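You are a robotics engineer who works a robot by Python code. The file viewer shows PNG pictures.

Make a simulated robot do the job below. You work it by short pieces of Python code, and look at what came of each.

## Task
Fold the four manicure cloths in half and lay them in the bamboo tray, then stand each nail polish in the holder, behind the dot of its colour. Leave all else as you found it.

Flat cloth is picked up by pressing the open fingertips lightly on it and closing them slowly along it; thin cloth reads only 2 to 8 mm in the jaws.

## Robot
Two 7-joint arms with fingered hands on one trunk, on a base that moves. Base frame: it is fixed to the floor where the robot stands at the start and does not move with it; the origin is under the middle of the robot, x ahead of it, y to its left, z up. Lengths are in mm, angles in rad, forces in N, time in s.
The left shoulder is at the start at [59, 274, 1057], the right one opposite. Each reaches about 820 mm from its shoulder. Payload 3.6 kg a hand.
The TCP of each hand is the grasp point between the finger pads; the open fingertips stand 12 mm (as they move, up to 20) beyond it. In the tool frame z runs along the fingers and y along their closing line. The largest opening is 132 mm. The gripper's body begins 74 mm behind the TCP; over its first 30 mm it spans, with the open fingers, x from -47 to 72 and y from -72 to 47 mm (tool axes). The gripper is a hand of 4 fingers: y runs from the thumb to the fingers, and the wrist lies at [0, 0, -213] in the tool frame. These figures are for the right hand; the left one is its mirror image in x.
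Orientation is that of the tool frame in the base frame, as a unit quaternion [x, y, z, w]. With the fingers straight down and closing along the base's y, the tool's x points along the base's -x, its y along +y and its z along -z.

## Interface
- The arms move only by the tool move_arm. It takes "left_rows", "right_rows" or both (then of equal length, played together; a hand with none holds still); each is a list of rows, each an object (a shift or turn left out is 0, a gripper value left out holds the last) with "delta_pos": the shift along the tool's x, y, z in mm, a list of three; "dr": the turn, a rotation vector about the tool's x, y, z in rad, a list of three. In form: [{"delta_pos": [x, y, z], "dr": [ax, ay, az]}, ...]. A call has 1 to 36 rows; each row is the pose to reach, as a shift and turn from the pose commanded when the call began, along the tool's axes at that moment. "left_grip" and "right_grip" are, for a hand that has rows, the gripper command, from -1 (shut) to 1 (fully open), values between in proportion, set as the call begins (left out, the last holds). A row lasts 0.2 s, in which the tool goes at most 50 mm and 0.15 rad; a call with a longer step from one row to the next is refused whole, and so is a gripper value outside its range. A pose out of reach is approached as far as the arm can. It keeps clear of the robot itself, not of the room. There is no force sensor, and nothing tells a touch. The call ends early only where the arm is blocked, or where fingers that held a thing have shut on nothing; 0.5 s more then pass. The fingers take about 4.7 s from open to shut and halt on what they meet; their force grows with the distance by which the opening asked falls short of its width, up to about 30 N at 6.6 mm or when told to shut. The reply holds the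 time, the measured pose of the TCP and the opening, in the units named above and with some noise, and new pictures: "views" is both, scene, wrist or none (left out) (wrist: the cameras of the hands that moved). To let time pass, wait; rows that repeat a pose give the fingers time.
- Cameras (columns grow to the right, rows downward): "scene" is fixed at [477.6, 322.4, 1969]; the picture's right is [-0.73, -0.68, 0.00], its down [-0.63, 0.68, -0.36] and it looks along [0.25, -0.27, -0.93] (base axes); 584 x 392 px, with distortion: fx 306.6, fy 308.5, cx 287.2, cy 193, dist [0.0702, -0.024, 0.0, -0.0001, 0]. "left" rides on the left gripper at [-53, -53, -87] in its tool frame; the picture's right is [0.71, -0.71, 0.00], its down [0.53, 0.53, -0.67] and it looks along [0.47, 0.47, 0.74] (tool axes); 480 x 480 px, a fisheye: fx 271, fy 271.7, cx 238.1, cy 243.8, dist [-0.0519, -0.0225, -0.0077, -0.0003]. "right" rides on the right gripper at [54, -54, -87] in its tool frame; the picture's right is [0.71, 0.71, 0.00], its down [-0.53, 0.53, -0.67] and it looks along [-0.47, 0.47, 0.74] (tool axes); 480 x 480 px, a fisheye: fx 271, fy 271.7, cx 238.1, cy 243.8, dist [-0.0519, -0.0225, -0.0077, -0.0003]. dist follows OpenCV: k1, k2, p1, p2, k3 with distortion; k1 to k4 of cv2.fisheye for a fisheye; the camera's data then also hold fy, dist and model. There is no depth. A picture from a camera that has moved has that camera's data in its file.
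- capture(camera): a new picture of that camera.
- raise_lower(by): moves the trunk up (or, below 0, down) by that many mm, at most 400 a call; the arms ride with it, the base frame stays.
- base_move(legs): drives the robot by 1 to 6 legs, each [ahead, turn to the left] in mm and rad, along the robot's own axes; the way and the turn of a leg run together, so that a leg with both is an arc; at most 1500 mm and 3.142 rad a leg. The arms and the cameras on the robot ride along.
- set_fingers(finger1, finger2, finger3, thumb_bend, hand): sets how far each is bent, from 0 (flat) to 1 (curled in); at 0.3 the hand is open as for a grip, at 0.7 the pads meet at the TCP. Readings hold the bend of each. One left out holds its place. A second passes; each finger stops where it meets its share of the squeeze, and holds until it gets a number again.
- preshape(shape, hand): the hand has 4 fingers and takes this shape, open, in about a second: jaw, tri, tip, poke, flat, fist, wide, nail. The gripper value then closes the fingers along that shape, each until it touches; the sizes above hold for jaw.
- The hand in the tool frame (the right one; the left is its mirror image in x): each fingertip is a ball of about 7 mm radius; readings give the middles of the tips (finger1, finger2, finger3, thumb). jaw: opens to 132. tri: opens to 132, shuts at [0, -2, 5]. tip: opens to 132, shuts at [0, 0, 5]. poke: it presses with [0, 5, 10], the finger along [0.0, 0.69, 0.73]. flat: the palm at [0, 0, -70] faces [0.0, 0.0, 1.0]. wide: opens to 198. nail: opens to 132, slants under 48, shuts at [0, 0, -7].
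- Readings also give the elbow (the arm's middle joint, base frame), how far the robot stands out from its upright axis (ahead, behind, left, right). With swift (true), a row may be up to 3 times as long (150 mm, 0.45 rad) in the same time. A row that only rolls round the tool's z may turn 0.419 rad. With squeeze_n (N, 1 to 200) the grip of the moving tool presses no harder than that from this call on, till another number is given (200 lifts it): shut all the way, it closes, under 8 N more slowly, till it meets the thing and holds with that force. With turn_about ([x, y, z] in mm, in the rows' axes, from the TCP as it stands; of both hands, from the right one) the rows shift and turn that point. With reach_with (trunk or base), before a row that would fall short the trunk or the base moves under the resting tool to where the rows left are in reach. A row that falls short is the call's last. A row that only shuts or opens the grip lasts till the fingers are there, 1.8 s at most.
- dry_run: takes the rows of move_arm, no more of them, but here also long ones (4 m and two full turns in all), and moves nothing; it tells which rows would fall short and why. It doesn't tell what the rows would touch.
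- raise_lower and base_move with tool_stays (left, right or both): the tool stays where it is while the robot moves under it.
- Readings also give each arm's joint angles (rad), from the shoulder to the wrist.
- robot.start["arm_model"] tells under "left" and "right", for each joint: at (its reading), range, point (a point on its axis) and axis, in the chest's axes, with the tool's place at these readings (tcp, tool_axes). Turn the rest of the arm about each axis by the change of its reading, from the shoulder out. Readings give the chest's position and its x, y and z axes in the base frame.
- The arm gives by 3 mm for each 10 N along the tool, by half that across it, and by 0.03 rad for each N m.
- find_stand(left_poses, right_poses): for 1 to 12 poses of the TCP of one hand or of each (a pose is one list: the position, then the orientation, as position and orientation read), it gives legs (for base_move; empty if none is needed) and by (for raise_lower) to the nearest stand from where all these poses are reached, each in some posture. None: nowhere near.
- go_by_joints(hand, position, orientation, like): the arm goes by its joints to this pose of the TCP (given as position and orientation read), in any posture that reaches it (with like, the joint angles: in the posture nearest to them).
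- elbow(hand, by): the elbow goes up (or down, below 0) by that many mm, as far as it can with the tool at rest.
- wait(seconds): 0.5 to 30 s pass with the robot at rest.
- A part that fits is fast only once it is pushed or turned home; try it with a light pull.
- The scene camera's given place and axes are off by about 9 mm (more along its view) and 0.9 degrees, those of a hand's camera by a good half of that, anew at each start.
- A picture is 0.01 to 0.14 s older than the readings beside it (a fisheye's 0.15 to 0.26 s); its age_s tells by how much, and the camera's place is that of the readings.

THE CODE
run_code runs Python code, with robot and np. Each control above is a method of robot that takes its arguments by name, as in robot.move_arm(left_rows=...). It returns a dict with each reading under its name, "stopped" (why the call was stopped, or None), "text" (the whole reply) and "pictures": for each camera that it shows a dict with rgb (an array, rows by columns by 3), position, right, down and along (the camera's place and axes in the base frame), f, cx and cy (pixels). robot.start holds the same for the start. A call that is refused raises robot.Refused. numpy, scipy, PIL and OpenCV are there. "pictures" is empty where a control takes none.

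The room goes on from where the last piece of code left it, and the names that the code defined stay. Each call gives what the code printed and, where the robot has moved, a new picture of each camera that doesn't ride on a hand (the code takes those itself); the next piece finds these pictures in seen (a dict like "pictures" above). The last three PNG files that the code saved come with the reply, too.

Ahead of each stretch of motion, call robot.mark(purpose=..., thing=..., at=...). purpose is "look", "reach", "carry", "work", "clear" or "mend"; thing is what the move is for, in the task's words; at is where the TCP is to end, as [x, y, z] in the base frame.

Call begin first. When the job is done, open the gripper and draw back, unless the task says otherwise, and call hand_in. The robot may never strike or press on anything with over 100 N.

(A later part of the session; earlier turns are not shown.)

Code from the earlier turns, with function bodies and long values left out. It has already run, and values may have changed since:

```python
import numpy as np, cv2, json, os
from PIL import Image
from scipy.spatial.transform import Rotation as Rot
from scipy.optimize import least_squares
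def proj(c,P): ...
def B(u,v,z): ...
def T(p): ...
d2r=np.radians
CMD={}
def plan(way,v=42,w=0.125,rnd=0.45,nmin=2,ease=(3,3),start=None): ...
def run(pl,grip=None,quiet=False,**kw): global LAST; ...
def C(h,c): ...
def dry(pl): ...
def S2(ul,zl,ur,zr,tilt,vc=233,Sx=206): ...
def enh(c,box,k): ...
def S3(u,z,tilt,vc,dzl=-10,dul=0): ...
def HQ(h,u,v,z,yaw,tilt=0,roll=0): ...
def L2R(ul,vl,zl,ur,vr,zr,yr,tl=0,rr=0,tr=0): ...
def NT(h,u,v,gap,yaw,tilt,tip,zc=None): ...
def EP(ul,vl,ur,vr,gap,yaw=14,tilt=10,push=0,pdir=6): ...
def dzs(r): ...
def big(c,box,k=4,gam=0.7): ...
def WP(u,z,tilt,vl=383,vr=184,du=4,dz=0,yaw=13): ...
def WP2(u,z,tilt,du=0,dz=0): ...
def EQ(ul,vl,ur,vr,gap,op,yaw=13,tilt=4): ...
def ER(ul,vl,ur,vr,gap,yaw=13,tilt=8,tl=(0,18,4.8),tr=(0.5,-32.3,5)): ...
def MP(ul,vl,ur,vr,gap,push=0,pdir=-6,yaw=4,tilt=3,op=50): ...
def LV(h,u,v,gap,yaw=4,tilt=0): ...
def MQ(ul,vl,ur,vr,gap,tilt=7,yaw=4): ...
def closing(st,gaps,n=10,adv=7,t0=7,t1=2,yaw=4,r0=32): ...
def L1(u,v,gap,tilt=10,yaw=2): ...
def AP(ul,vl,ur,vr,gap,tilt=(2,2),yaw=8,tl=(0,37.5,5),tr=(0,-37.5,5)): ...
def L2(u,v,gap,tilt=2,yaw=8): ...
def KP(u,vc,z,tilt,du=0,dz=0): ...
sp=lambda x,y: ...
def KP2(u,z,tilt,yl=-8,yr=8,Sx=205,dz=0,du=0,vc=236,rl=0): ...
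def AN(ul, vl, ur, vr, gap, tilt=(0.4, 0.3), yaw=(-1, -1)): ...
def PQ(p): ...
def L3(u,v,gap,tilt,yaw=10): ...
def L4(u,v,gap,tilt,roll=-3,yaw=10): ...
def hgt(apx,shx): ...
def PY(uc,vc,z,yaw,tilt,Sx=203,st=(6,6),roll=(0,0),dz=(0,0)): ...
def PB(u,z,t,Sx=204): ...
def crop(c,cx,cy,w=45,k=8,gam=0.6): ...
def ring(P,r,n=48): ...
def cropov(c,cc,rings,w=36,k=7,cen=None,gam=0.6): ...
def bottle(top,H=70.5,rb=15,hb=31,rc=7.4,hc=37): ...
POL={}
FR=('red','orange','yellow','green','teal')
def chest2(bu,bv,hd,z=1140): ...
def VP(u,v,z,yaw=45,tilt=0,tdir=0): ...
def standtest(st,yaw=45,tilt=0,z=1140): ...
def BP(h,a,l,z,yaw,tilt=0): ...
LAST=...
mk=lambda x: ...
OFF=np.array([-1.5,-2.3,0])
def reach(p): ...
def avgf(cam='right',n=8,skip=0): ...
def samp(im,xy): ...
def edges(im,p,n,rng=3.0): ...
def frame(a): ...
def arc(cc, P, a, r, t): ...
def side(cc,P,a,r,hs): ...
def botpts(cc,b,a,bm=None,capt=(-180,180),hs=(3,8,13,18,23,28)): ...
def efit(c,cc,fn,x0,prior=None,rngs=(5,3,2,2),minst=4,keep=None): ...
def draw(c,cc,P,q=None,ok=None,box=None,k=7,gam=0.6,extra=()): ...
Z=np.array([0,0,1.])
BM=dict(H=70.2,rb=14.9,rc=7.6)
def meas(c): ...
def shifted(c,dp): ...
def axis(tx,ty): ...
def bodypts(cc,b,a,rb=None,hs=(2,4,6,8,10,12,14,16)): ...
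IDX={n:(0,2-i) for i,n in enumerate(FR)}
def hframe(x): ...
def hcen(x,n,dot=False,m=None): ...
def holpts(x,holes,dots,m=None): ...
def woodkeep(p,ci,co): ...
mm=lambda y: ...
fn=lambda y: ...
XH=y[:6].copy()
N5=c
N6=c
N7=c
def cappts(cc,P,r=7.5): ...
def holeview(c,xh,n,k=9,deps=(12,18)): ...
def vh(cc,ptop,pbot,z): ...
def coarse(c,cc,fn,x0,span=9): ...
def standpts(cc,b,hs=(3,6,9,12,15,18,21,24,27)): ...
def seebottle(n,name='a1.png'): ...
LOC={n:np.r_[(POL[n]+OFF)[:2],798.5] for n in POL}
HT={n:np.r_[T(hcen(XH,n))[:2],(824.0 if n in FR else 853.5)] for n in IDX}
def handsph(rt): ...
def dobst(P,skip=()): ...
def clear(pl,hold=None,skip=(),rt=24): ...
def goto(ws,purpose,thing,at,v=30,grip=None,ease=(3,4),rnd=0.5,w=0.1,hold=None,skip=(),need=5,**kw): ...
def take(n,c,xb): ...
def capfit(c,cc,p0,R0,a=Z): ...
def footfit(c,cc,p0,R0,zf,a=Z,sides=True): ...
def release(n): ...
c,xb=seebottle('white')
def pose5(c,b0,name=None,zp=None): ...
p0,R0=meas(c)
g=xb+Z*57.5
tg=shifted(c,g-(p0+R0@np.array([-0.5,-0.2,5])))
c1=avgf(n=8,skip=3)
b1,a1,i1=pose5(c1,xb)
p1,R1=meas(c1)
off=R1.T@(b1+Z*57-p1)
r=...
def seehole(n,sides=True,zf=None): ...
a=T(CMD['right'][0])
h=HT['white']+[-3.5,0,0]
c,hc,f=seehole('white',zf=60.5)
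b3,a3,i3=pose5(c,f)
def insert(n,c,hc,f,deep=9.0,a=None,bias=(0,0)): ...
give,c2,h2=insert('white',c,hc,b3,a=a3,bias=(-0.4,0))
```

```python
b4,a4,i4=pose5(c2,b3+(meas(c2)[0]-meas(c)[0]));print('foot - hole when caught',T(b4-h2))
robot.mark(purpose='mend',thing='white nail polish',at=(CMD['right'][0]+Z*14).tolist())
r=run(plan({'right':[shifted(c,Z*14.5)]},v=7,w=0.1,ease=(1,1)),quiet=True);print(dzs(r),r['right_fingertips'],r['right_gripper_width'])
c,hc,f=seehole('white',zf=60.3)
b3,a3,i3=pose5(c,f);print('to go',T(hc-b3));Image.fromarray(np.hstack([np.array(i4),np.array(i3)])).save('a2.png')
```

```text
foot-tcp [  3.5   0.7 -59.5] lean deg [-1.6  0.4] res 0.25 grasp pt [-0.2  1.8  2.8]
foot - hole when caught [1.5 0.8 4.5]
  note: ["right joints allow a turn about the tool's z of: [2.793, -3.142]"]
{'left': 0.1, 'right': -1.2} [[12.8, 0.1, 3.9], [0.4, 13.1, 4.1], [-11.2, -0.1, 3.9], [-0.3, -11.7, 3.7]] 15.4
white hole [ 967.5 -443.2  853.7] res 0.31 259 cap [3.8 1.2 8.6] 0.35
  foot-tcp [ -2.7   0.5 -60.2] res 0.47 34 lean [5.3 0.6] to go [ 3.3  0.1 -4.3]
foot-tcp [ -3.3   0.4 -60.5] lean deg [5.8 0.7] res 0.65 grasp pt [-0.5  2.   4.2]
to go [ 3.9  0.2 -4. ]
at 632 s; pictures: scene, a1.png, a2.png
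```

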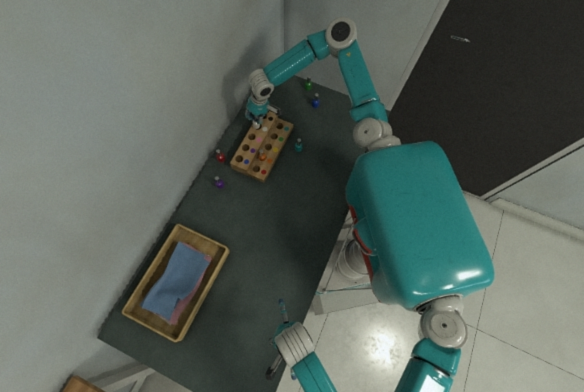

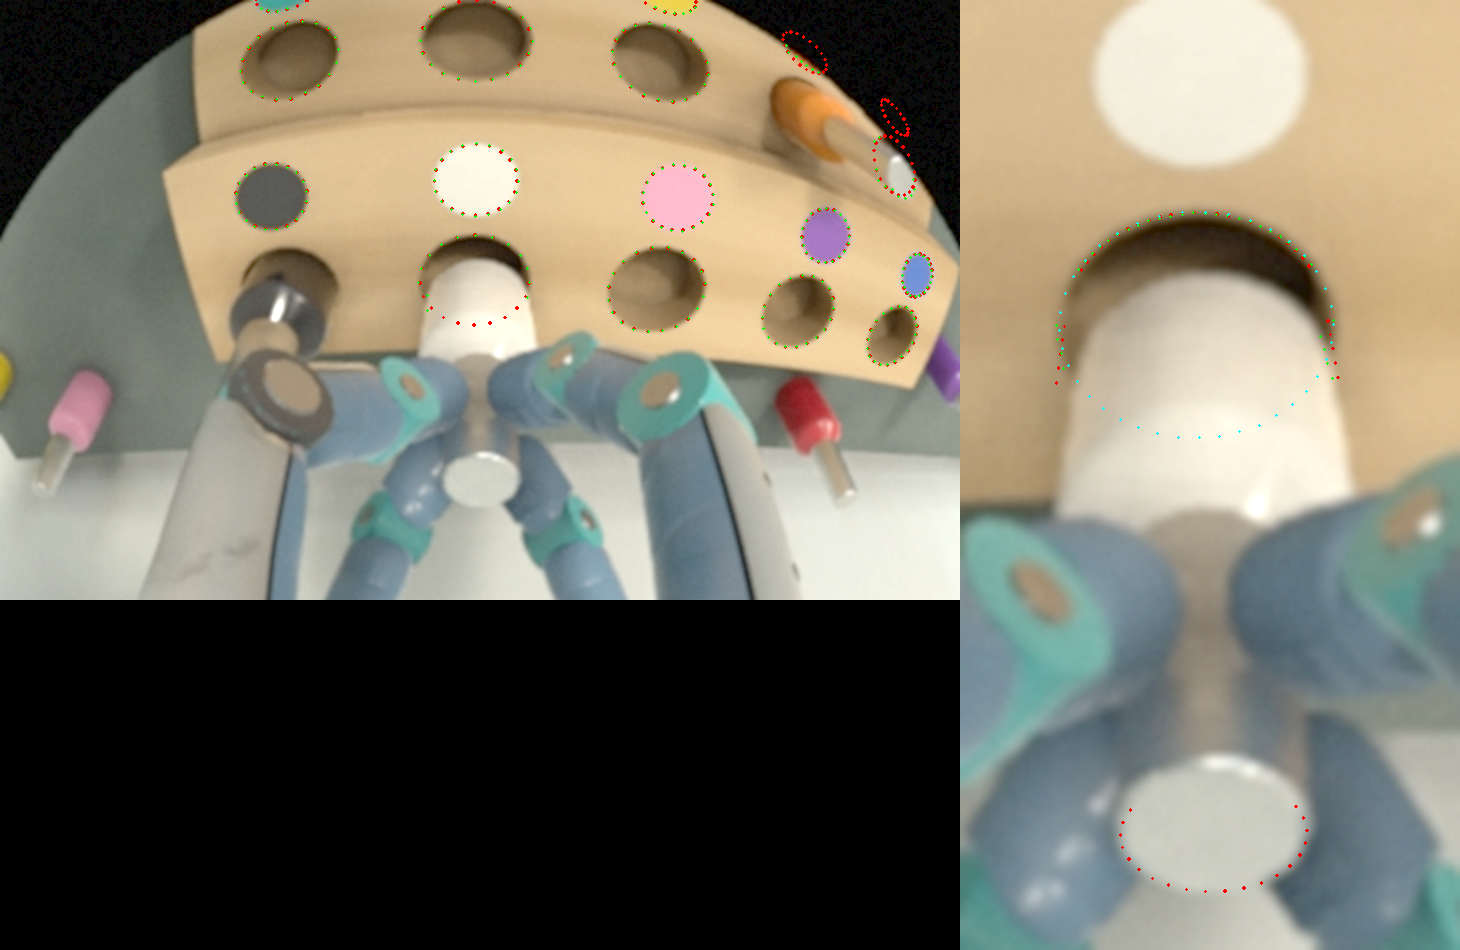

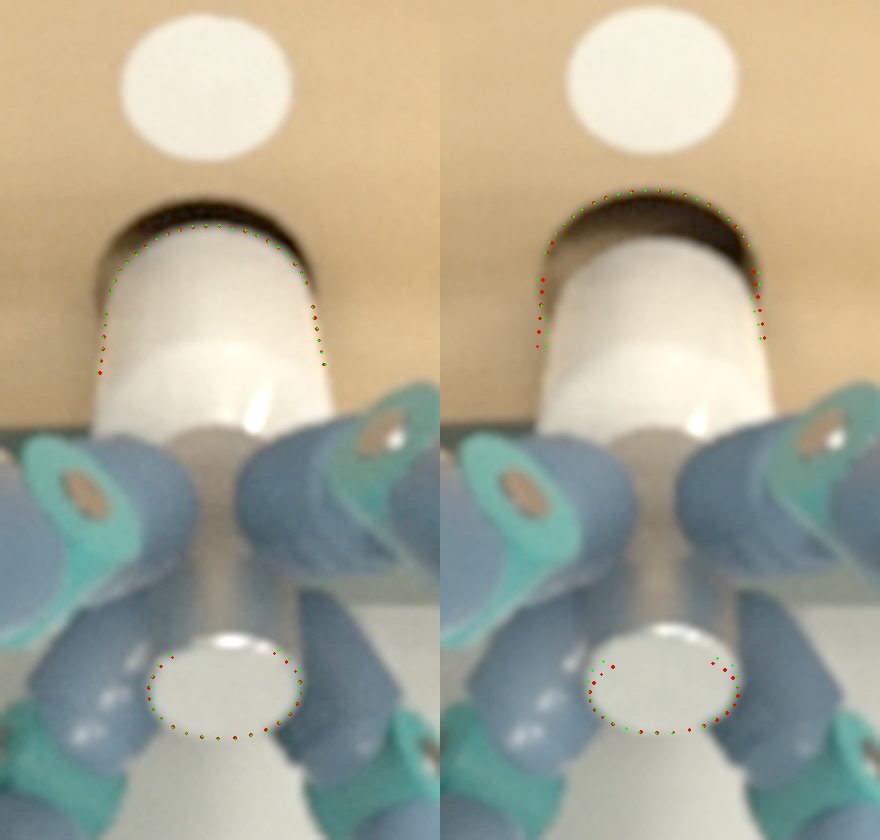

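```python
for nm,c_ in(('N5',N5),('N6',N6),('N7',N7)):
    cc=C('right',c_)
    xx,q,ok,res=efit(c_,cc,lambda y:holpts(y,['red','yellow','green','teal'],list(FR)),XH[:6],keep=woodkeep,rngs=(5,3,2,2));h0=hcen(xx,'orange')
    hs=(7,9,11,13,15) if nm!='N7' else (2,3,4)
    y,q,ok,res=efit(c_,cc,lambda y:side(cc,h0+B(0,y[0],0),Z,y[1],hs),[0,15],rngs=(2,1.5,1.5));print(nm,np.round(y,2).tolist(),res.mean().round(2))
    yy,q,ok,res=efit(c_,cc,lambda y:arc(cc,h0+B(y[0],y[1],0),Z,y[2],d2r(np.linspace(-75,75,25))),[0,0,16.17],rngs=(2,1.5,1.5));print('  rim',np.round(yy,2).tolist(),res.mean().round(2))
Image.fromarray(np.hstack([big(N5,(200,125,280,185),10,0.8),big(N6,(200,125,280,185),10,0.8)])).save('a1.png')
cS=avgf(n=10)
Image.fromarray(np.hstack([big(cS,(375,175,440,255),10,0.6),big(cS,(5,175,70,255),10,0.6)])).save('a2.png')
```

```text
N5 [0.03, 15.0] 0.09
  rim [0.35, 0.07, 16.68] 0.09
N6 [-0.08, 14.99] 0.07
  rim [0.26, 0.09, 16.6] 0.1
N7 [0.53, 14.5] 0.22
  rim [0.38, -0.01, 16.75] 0.14
at 632 s; pictures: a1.png, a2.png
```

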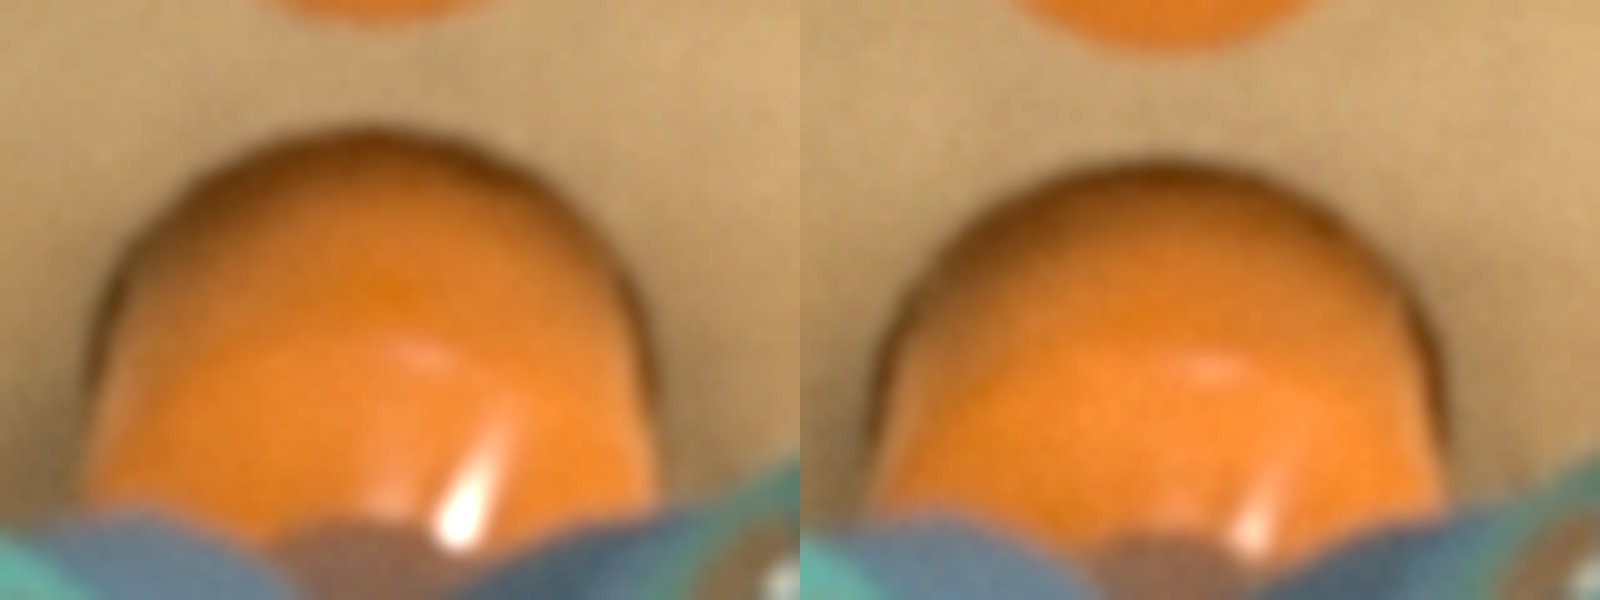

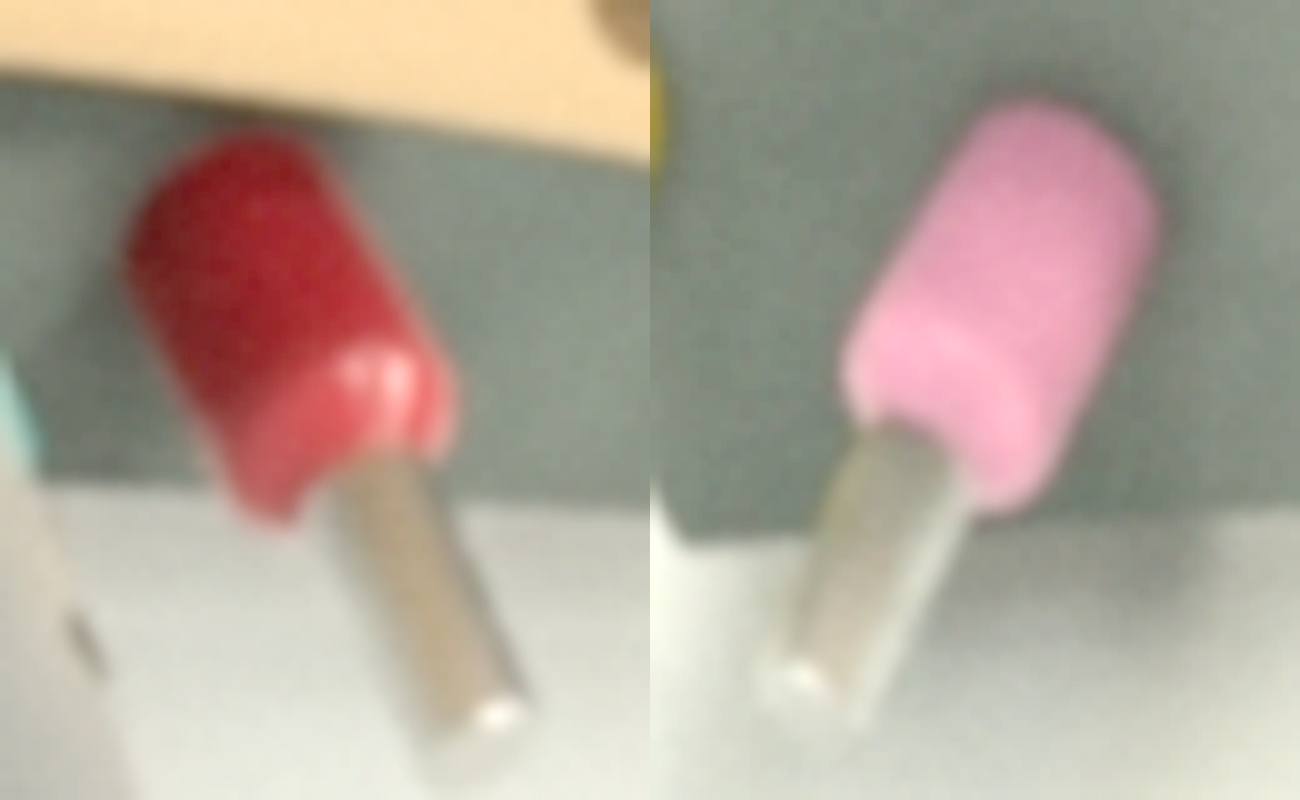

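```python
BM=dict(H=71.5,rb=15.0,rc=7.6);ZF=62.7;LIP=2.7
def footedge(c,cc,b0,a):
    # the foot's front edge: last bright-to-dark step going outward, seen against the hole's shade
    im=c['fl'];b=b0.copy()
    def fb(y): return arc(cc,b0+np.r_[y[:2],0],a,BM['rb'],d2r(np.linspace(-55,55,23)))
    y=np.zeros(2)
    for rg in(12,4,2.5):
        P,P2=fb(y);p=proj(cc,P);n=proj(cc,P2)-p;n/=np.linalg.norm(n,axis=1)[:,None]
        ts=np.arange(-rg-1,rg+1.01,.25);pr=samp(im,p[:,None]+ts[None,:,None]*n[:,None]);df=pr[:,:-4]-pr[:,4:];g=np.linalg.norm(df,axis=2)*(df.sum(2)>0);t=ts[2:-2];tt=[]
        for gi in g:
            j=np.argmax(gi);w=np.where(np.abs(t-t[j])<=1.3,np.maximum(gi-.5*gi[j],0),0);tt.append((w*t).sum()/max(w.sum(),1e-9))
        q=p+np.array(tt)[:,None]*n
        s=least_squares(lambda y:((proj(cc,fb(y)[0])-q)*n).sum(1),y,loss='soft_l1' if rg>5 else 'cauchy',f_scale=0.3);y=s.x
    return b0+np.r_[y,0]
def footfit(c,cc,p0,R0,zf,a=Z,sides=True):
    f0=footedge(c,cc,p0+R0@np.array([0,0,5.])-a*(zf-5),a)
    def fb(y):
        b=f0+np.r_[y[:2],0];A=[arc(cc,b,a,BM['rb'],d2r(np.linspace(-58,58,25)))]
        if sides:A.append(side(cc,b,a,BM['rb'],(6,9,12,15,18)))
        return np.vstack([x[0] for x in A]),np.vstack([x[1] for x in A])
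    y,q,ok,res=efit(c,cc,fb,[0,0],rngs=(1.5,1.5));return f0+np.r_[y,0],fb(y)[0],q,ok,res.mean()
c,hc,f=seehole('white',zf=61.0)
b3,a3,i3=pose5(c,f);print('to go',T(hc-b3),np.degrees(np.arccos(-meas(c)[1][2,2])))
```

```text
white hole [ 967.5 -443.2  853.7] res 0.3 257 cap [3.8 1.2 8.6] 0.38
  foot-tcp [  5.9   1.5 -60.9] res 0.22 35 lean [-1.7 -0.2] to go [-5.3 -1.  -3.6]
foot-tcp [  6.1   1.5 -60.3] lean deg [-5.1 -0.3] res 0.19 grasp pt [0.5 1.1 3.7]
to go [-5.6 -1.  -4.2] 10.448321228214194
at 632 s; pictures: a1.png
```

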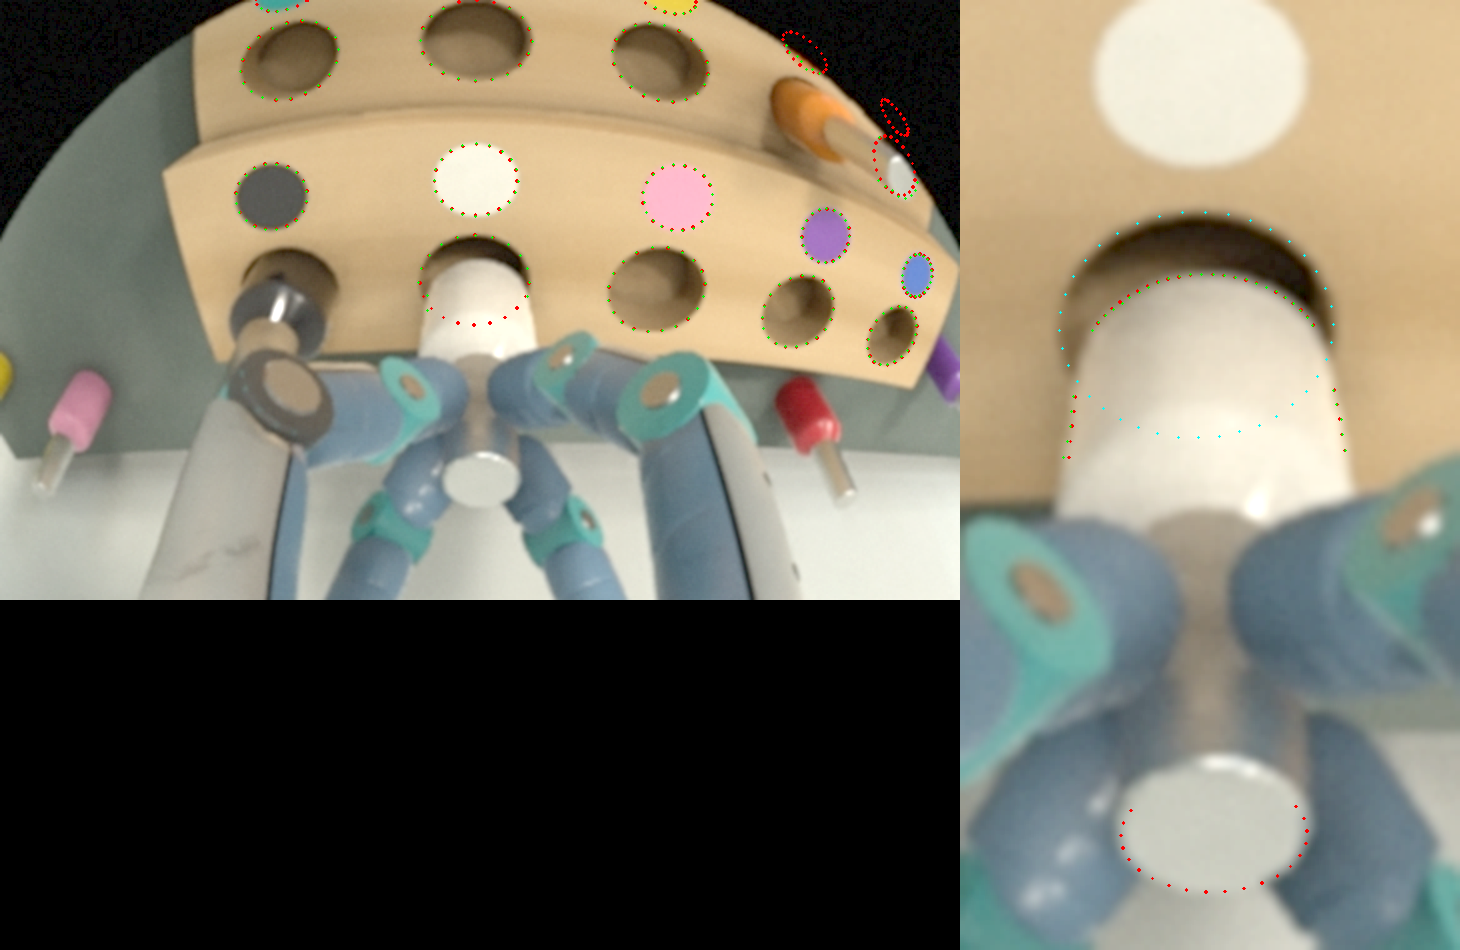

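```python
def align(c,hc,f,a,up=0,k=1.0,bias=(0,0)):
    d=hc-f;d[2]=up;d=d+B(bias[0],bias[1],0);p0,R0=meas(c);pc,Rc=CMD['right']
    Q=Rot.from_rotvec(np.cross(a,Z)*k).as_matrix();fc=pc+(f-p0)
    return run(plan({'right':[(fc+d+Q@(pc-fc),Q@Rc)]},v=4,w=0.04,ease=(1,2)),quiet=True)
r=align(c,hc,b3,a3,up=1.5,k=1.1,bias=(-0.3,0));print(dzs(r))
c,hc,f=seehole('white',zf=61.0)
b3,a3,i3=pose5(c,f);print('to go',T(hc-b3),np.degrees(np.arccos(-meas(c)[1][2,2])))
```

```text
note: ["right joints allow a turn about the tool's z of: [2.967, -2.967]"]
{'left': 0.0, 'right': -0.72}
white hole [ 966.9 -443.4  852.3] res 0.37 288 cap [3.4 1.2 8.5] 0.23
  foot-tcp [  0.3   0.6 -61. ] res 0.09 35 lean [2.5 0.5] to go [-0.1  0.2 -7. ]
foot-tcp [  0.2   0.5 -60.7] lean deg [0.5 0.6] res 0.15 grasp pt [0.5 1.  3.8]
to go [-0.   0.2 -7.2] 5.210019804906319
at 634 s; pictures: scene, a1.png
```

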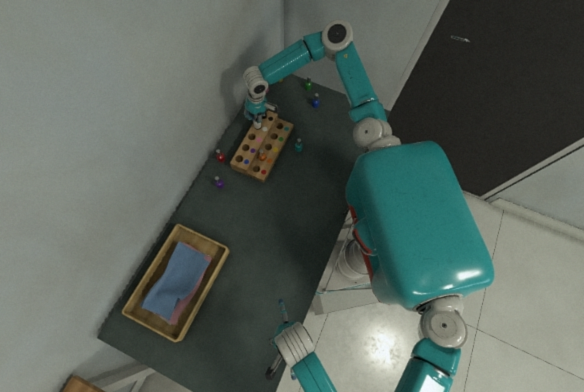

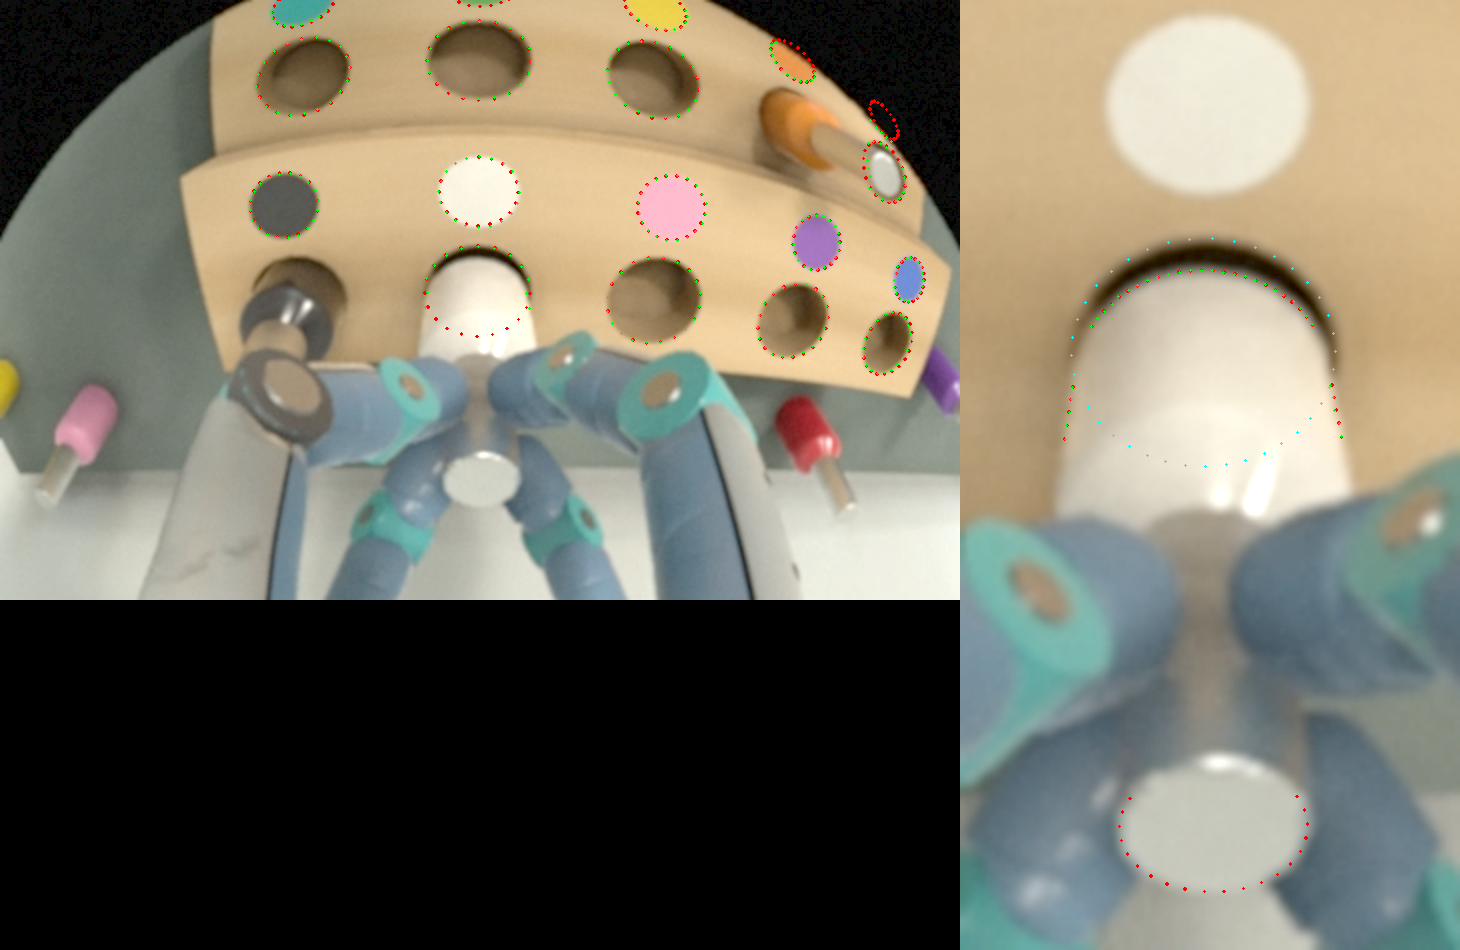

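```python
robot.mark(purpose='carry',thing='white nail polish',at=(CMD['right'][0]-Z*18).tolist())
give,c2,h2=insert('white',c,hc,b3,deep=10.5,bias=(-0.2,0))
```

```text
clearance {'back': -15.9, 'black': 22.2, 'front': 36.7, 'orange': 85.2}
  note: ["right joints allow a turn about the tool's z of: [2.967, -2.967]"]
give 0.1 hole [ 967.7 -443.1  852.7] tcp over rim [-0.5 -0.9 50.2] res 0.3
at 635 s; pictures: scene, a2.png
```

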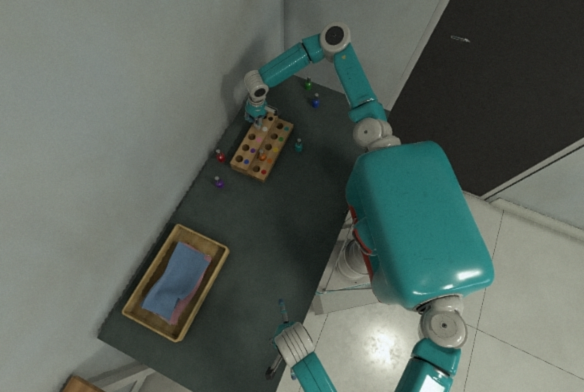

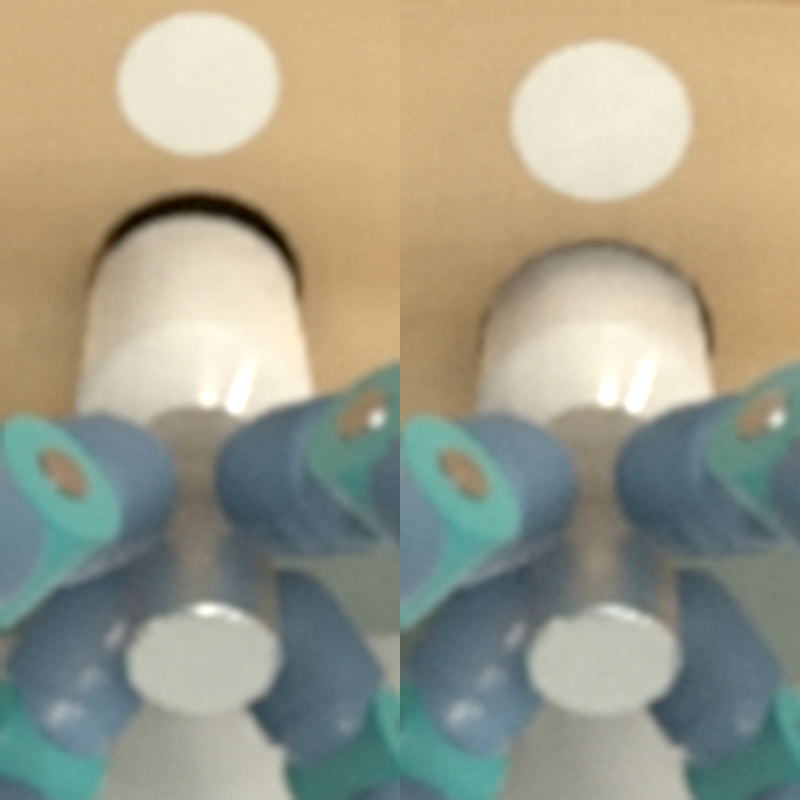

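```python
def standpts(cc,b,hs=(3,6,9,12,15,18,21,24,27)):
    A=[arc(cc,b+Z*BM['H'],Z,7.45,d2r(np.linspace(50,310,20))),arc(cc,b,Z,BM['rb'],d2r(np.linspace(-72,72,19))),side(cc,b,Z,BM['rb'],hs)]
    return np.vstack([x[0] for x in A]),np.vstack([x[1] for x in A])
release('white')
a=T(CMD['right'][0]);b_=POL['red']+OFF+[-3,0,0]
goto([VP(a[0],a[1],946,45,6),VP(1010,-350,950,45,8),VP(b_[0]-4,b_[1]-6,925,45,11),VP(b_[0]-2,b_[1],899,45,11)],'reach','red nail polish',B(b_[0],b_[1],864),v=26,need=3)
c,xb=seebottle('red')
Image.fromarray(big(c,(0,0,480,480),2,0.7)).save('h.png')
```

```text
note: ["right joints allow a turn about the tool's z of: [2.967, -2.967]"]
clearance {'white': 6.7, 'wall': 12.4, 'red': 19.3, 'black': 21.2}
dry 13 ok
  note: ["right joints allow a turn about the tool's z of: [2.793, -3.142]"]
t 639.0 None w 32.3 {'left': -0.2, 'right': -0.7} elb [ 827.8 -482.9 1151.9]
red foot [1055.8 -262.7  794.9] res 0.31 54 tcp [1052.4 -261.4  898.1] off [   3.4   -1.2 -103.2]
at 639 s; pictures: scene, a1.png, h.png
```

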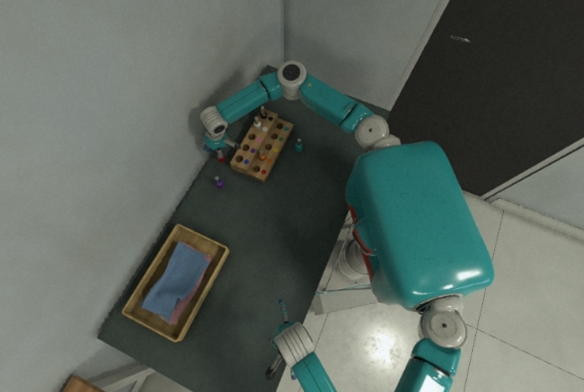

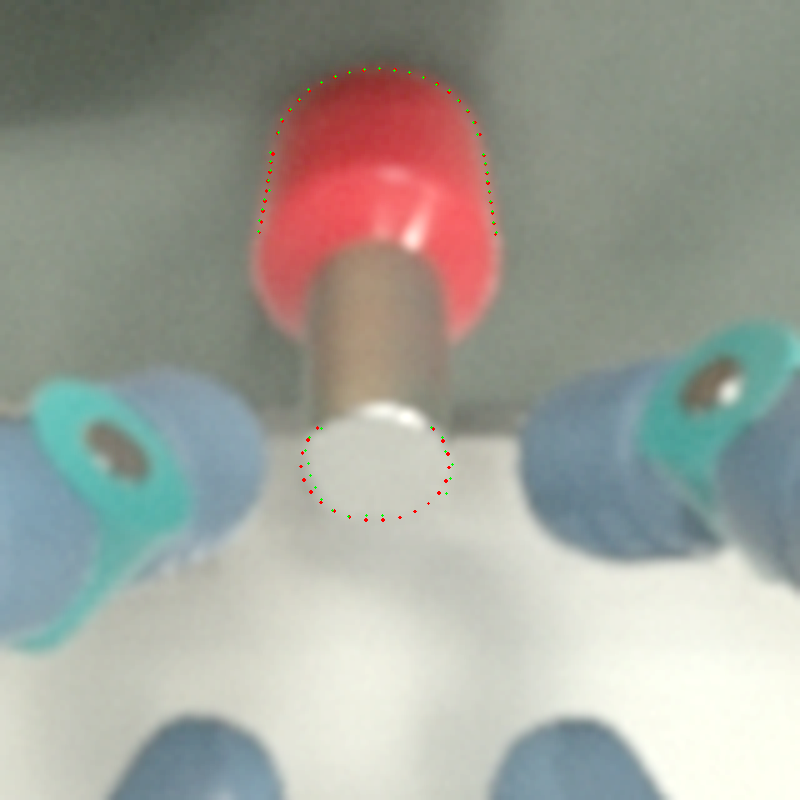

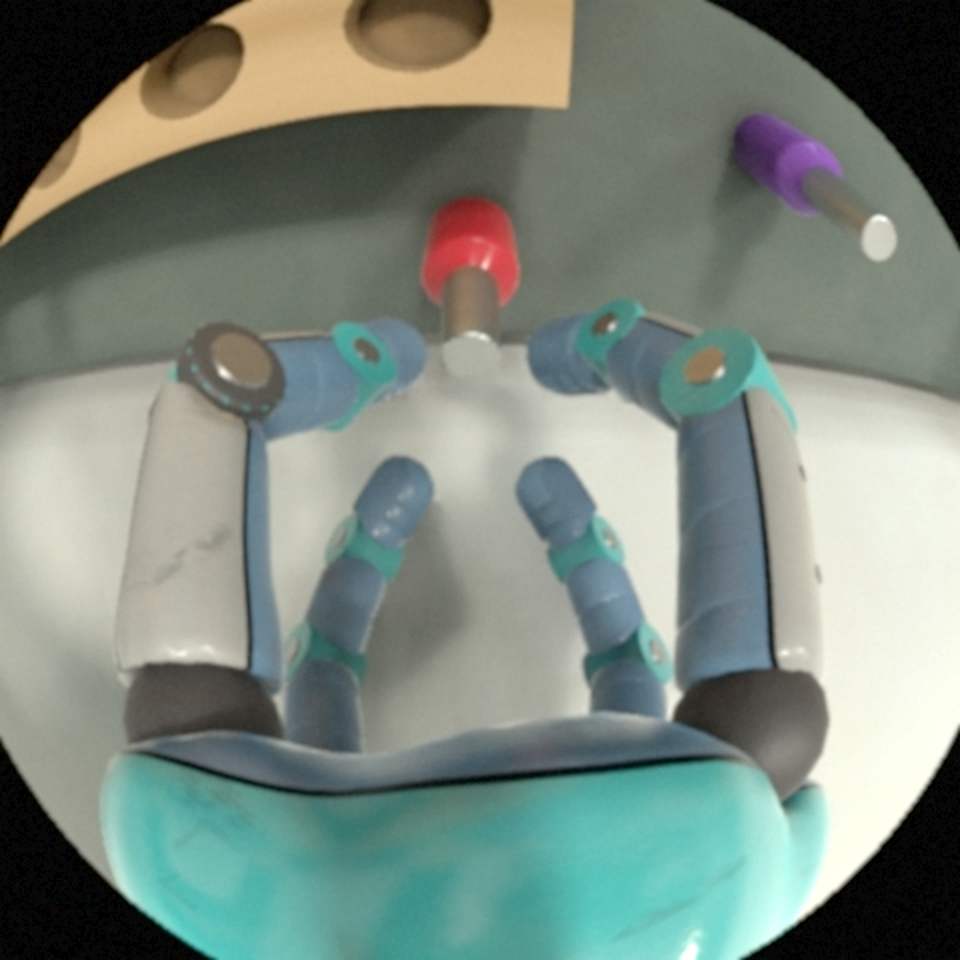

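```python
cc=C('right',c)
fn=lambda y:holpts(np.r_[y[:3],XH[3:6]],['blue','purple','pink'],[])
x0=coarse(c,cc,fn,XH[:3],span=6)
xh,q,ok,res=efit(c,cc,fn,x0,rngs=(5,3,2,2),keep=woodkeep);hb=hcen(np.r_[xh,XH[3:6]],'blue');print(T(hb),res.mean(),ok.sum())
zr=hb[2]-55.3+LIP
def stand2(c,zr,b0):
    cc=C('right',c)
    def fn(y):
        b=np.r_[y[:2],zr];A=[arc(cc,b,Z,y[2],d2r(np.linspace(-72,72,19))),side(cc,b,Z,y[2],(3,6,9,12,15,18,21,24,27))]
        return np.vstack([x[0] for x in A]),np.vstack([x[1] for x in A])
    y,q,ok,res=efit(c,cc,fn,np.r_[b0[:2],15],rngs=(5,3,2,2));return np.r_[y[:2],zr],y[2]
xb2,rr=stand2(c,zr,xb+(cc['position']-xb)*(zr-xb[2])/(cc['position'][2]-xb[2]));print(T(xb2),rr)
draw(c,cc,np.vstack([standpts(cc,xb2)[0],ring(xb2+Z*71.5,7.4,30),fn(xh)[0]]),None,None,(60,0,330,200),5).save('a1.png')
```

```text
[ 968.4 -274.2  847.3] 0.1965194027825107 36
[1056.  -262.8  794.7] 15.146351809475952
at 639 s; pictures: a1.png
```

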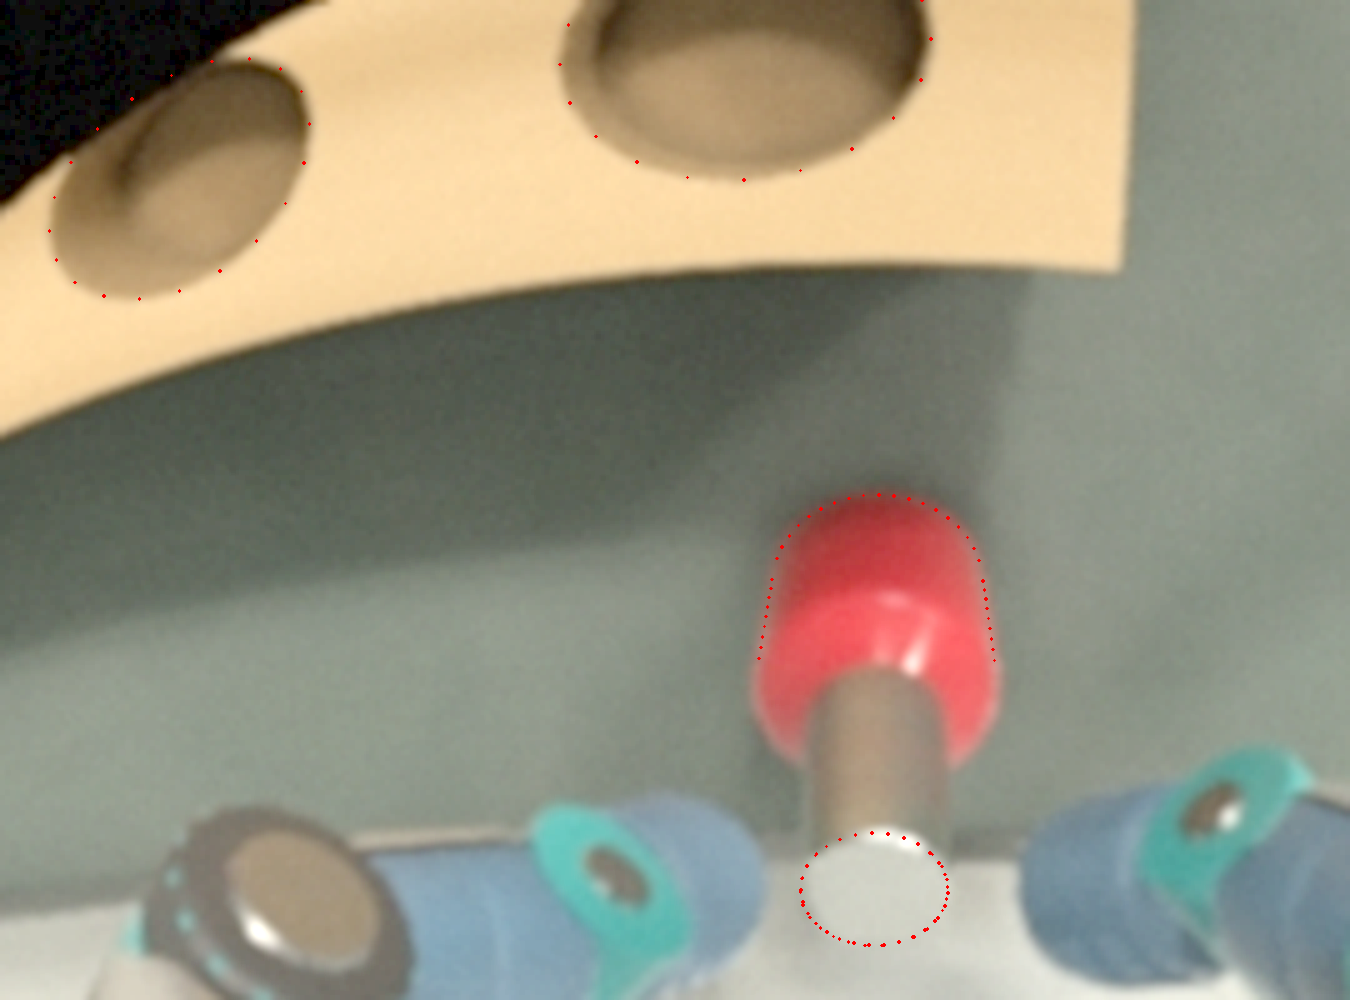

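```python
def take(n,c,xb,lim=2.2):
    p0,R0=meas(c);g=xb+Z*58.5
    tg=shifted(c,g-(p0+R0@np.array([-0.3,-0.1,5])))
    r=run(plan({'right':[(tg[0]+Z*22,tg[1]),tg]},v=14,w=0.1,ease=(1,2)),quiet=True)
    c1=avgf(n=8,skip=3);p1,R1=meas(c1);cc=C('right',c1)
    def fn(b):
        A=[arc(cc,b+Z*BM['H'],Z,7.45,d2r(np.linspace(40,320,22))),arc(cc,b,Z,BM['rb'],d2r(np.linspace(-70,70,21))),side(cc,b,Z,BM['rb'],(3,6,9,12,15))]
        return np.vstack([x[0] for x in A]),np.vstack([x[1] for x in A])
    b1,q,ok,res=efit(c1,cc,fn,xb,rngs=(6,4,3,2,2),prior=lambda y:[(y[2]-xb[2])*0.2],minst=3)
    off=R1.T@(b1+Z*((p1+5*R1[:,2])[2]-b1[2])-p1);print('before closing: foot-tcp',T(b1-p1),'axis in tool',off,round(res.mean(),2))
    i1=draw(c1,cc,fn(b1)[0],q,ok,(185,70,295,280),4);i1.save('a2.png')
    assert np.hypot(off[0],off[1])<lim
    r=run({'right':[CMD['right']]},grip=-1,squeeze_n=8,quiet=True);print('grip',r['right_gripper_width'],r['right_fingertips'],dzs(r))
    assert 9<r['right_gripper_width']<17
    c2=avgf(n=8,skip=3);b2,a2,i2=pose5(c2,b1+Z*1.5)
    Image.fromarray(np.hstack([np.array(i1),np.array(i2)])).save('a2.png');return (meas(c2)[0]-b2)[2],b2,a2
zf,b2,a2=take('red',c,xb2)
```

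```text
note: ["right joints allow a turn about the tool's z of: [2.793, -3.142]"]
before closing: foot-tcp [ -0.4  -0.5 -61. ] axis in tool [ 0.6 -1.3  4.7] 0.23
  note: ["right joints allow a turn about the tool's z of: [2.793, -3.142]"]
grip 9.9 [[13.2, 0.3, 5.4], [0.1, 13.4, 5.3], [-12.4, -0.1, 4.8], [0.1, -11.3, 5.5]] {'left': -0.2, 'right': -1.25}
foot-tcp [  2.3  -1.  -55.8] lean deg [0.1 2.5] res 0.25 grasp pt [-0.8  2.9 -0.7]
at 642 s; pictures: scene, a2.png
```

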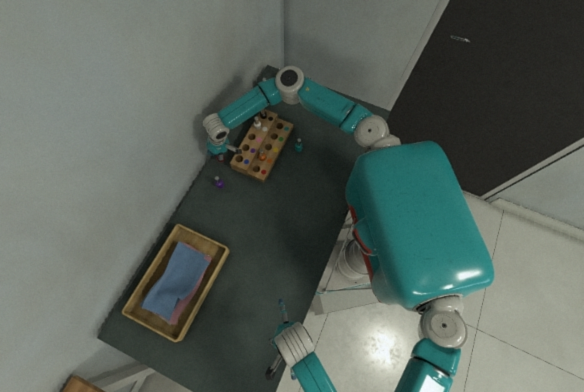

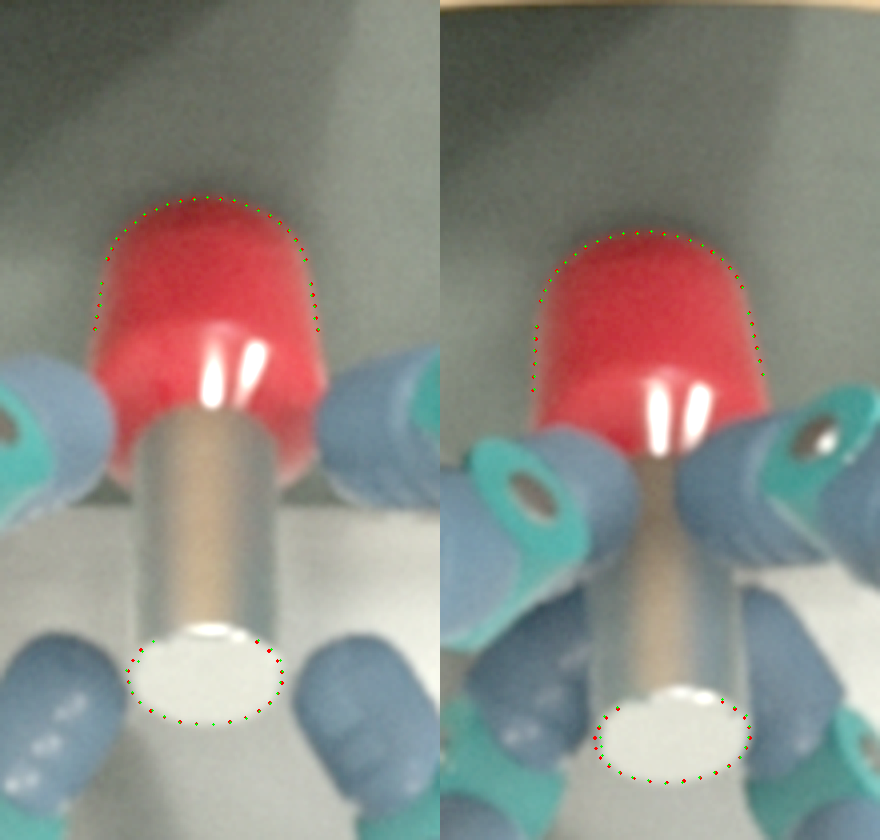

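```python
def carrypose(n,b2,a2,c=None,ring_above=8.5,extra=0):
    # hand pose that has the bottle upright with its foot ring above the hole
    pc,Rc=CMD['right'];Q=Rot.from_rotvec(np.cross(a2,Z)).as_matrix();rel=Q@(b2-GP)
    return (B(*HT[n])+Z*(ring_above+extra+0.9)-rel+B(0,-1.3,0),Q@Rc)
GP=meas(avgf(n=4))[0]
tg=carrypose('red',b2,a2);print(T(tg[0]))
a=T(CMD['right'][0]);Rc=CMD['right'][1]
goto([(B(a[0]-2,a[1],922),Rc),(B(985,-266,948),tg[1]),(tg[0]+Z*38,tg[1]),tg],'carry','red nail polish',tg[0]-Z*19,hold='red',v=24,need=-4)
c,hc,f=seehole('red',zf=zf)
b3,a3,i3=pose5(c,f);print('to go',T(hc-b3),np.degrees(np.arccos(-meas(c)[1][2,2])))
```

```text
[ 892.  -276.   889.2]
clearance {'front': -0.7, 'back': 3.7, 'wall': 16.5, 'orange': 24.5}
dry 13 ok
  note: ["right joints allow a turn about the tool's z of: [2.269, -3.665]"]
t 644.6 None w 10.2 {'left': -0.1, 'right': -1.16} elb [ 796.4 -558.1 1178. ]
red hole [ 894.5 -273.5  822.1] res 0.22 192 cap [-3.4  1.3  8.6] 0.86
  foot-tcp [  2.6   1.2 -55.7] res 0.28 35 lean [-4.9  0. ] to go [-0.1 -0.  -9.8]
foot-tcp [  2.4   1.3 -55.2] lean deg [-0.8  0.2] res 0.27 grasp pt [-0.3  2.5 -1.4]
to go [  0.   -0.1 -10.3] 11.328748684166245
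at 645 s; pictures: scene, a1.png
```

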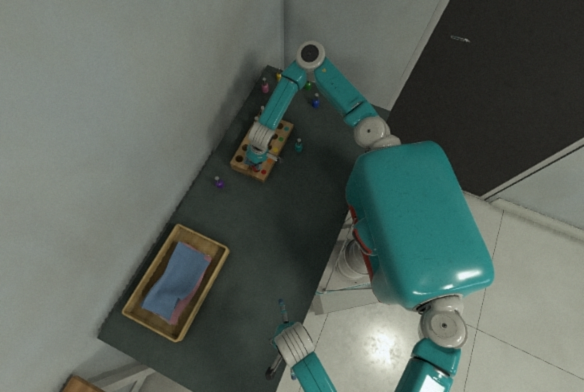

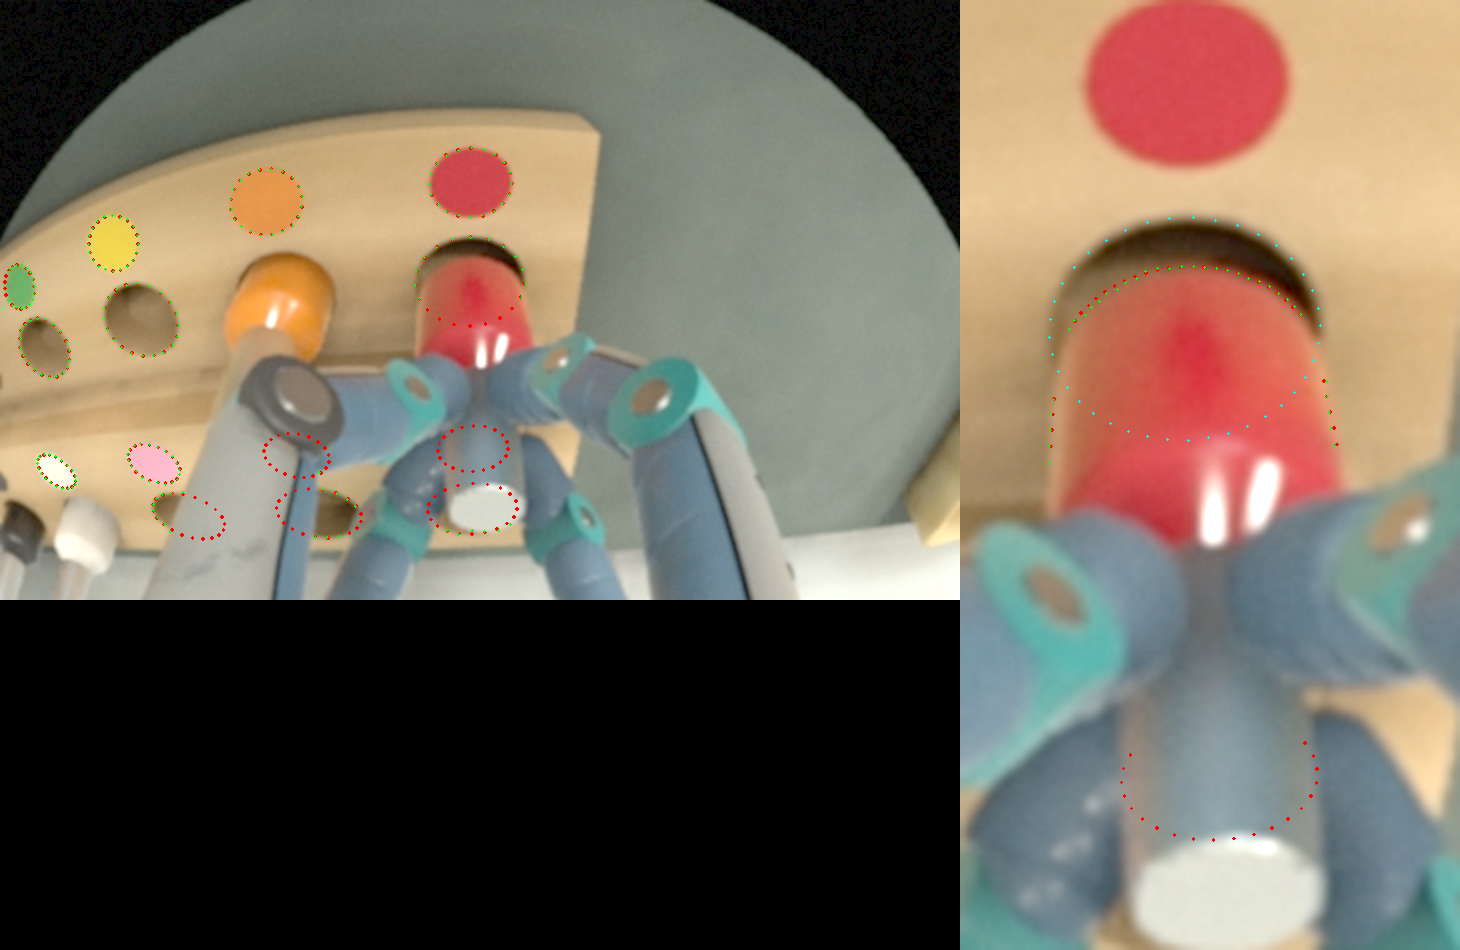

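```python
give,c2,h2=insert('red',c,hc,b3,deep=9.5)
```

```text
clearance {'front': -20.5, 'back': 10.0, 'orange': 18.1, 'purple': 109.4}
  note: ["right joints allow a turn about the tool's z of: [2.269, -3.84]"]
give 1.1 hole [ 895.2 -274.2  824.8] tcp over rim [-2.9 -0.9 44.2] res 0.26
at 646 s; pictures: scene, a2.png
```

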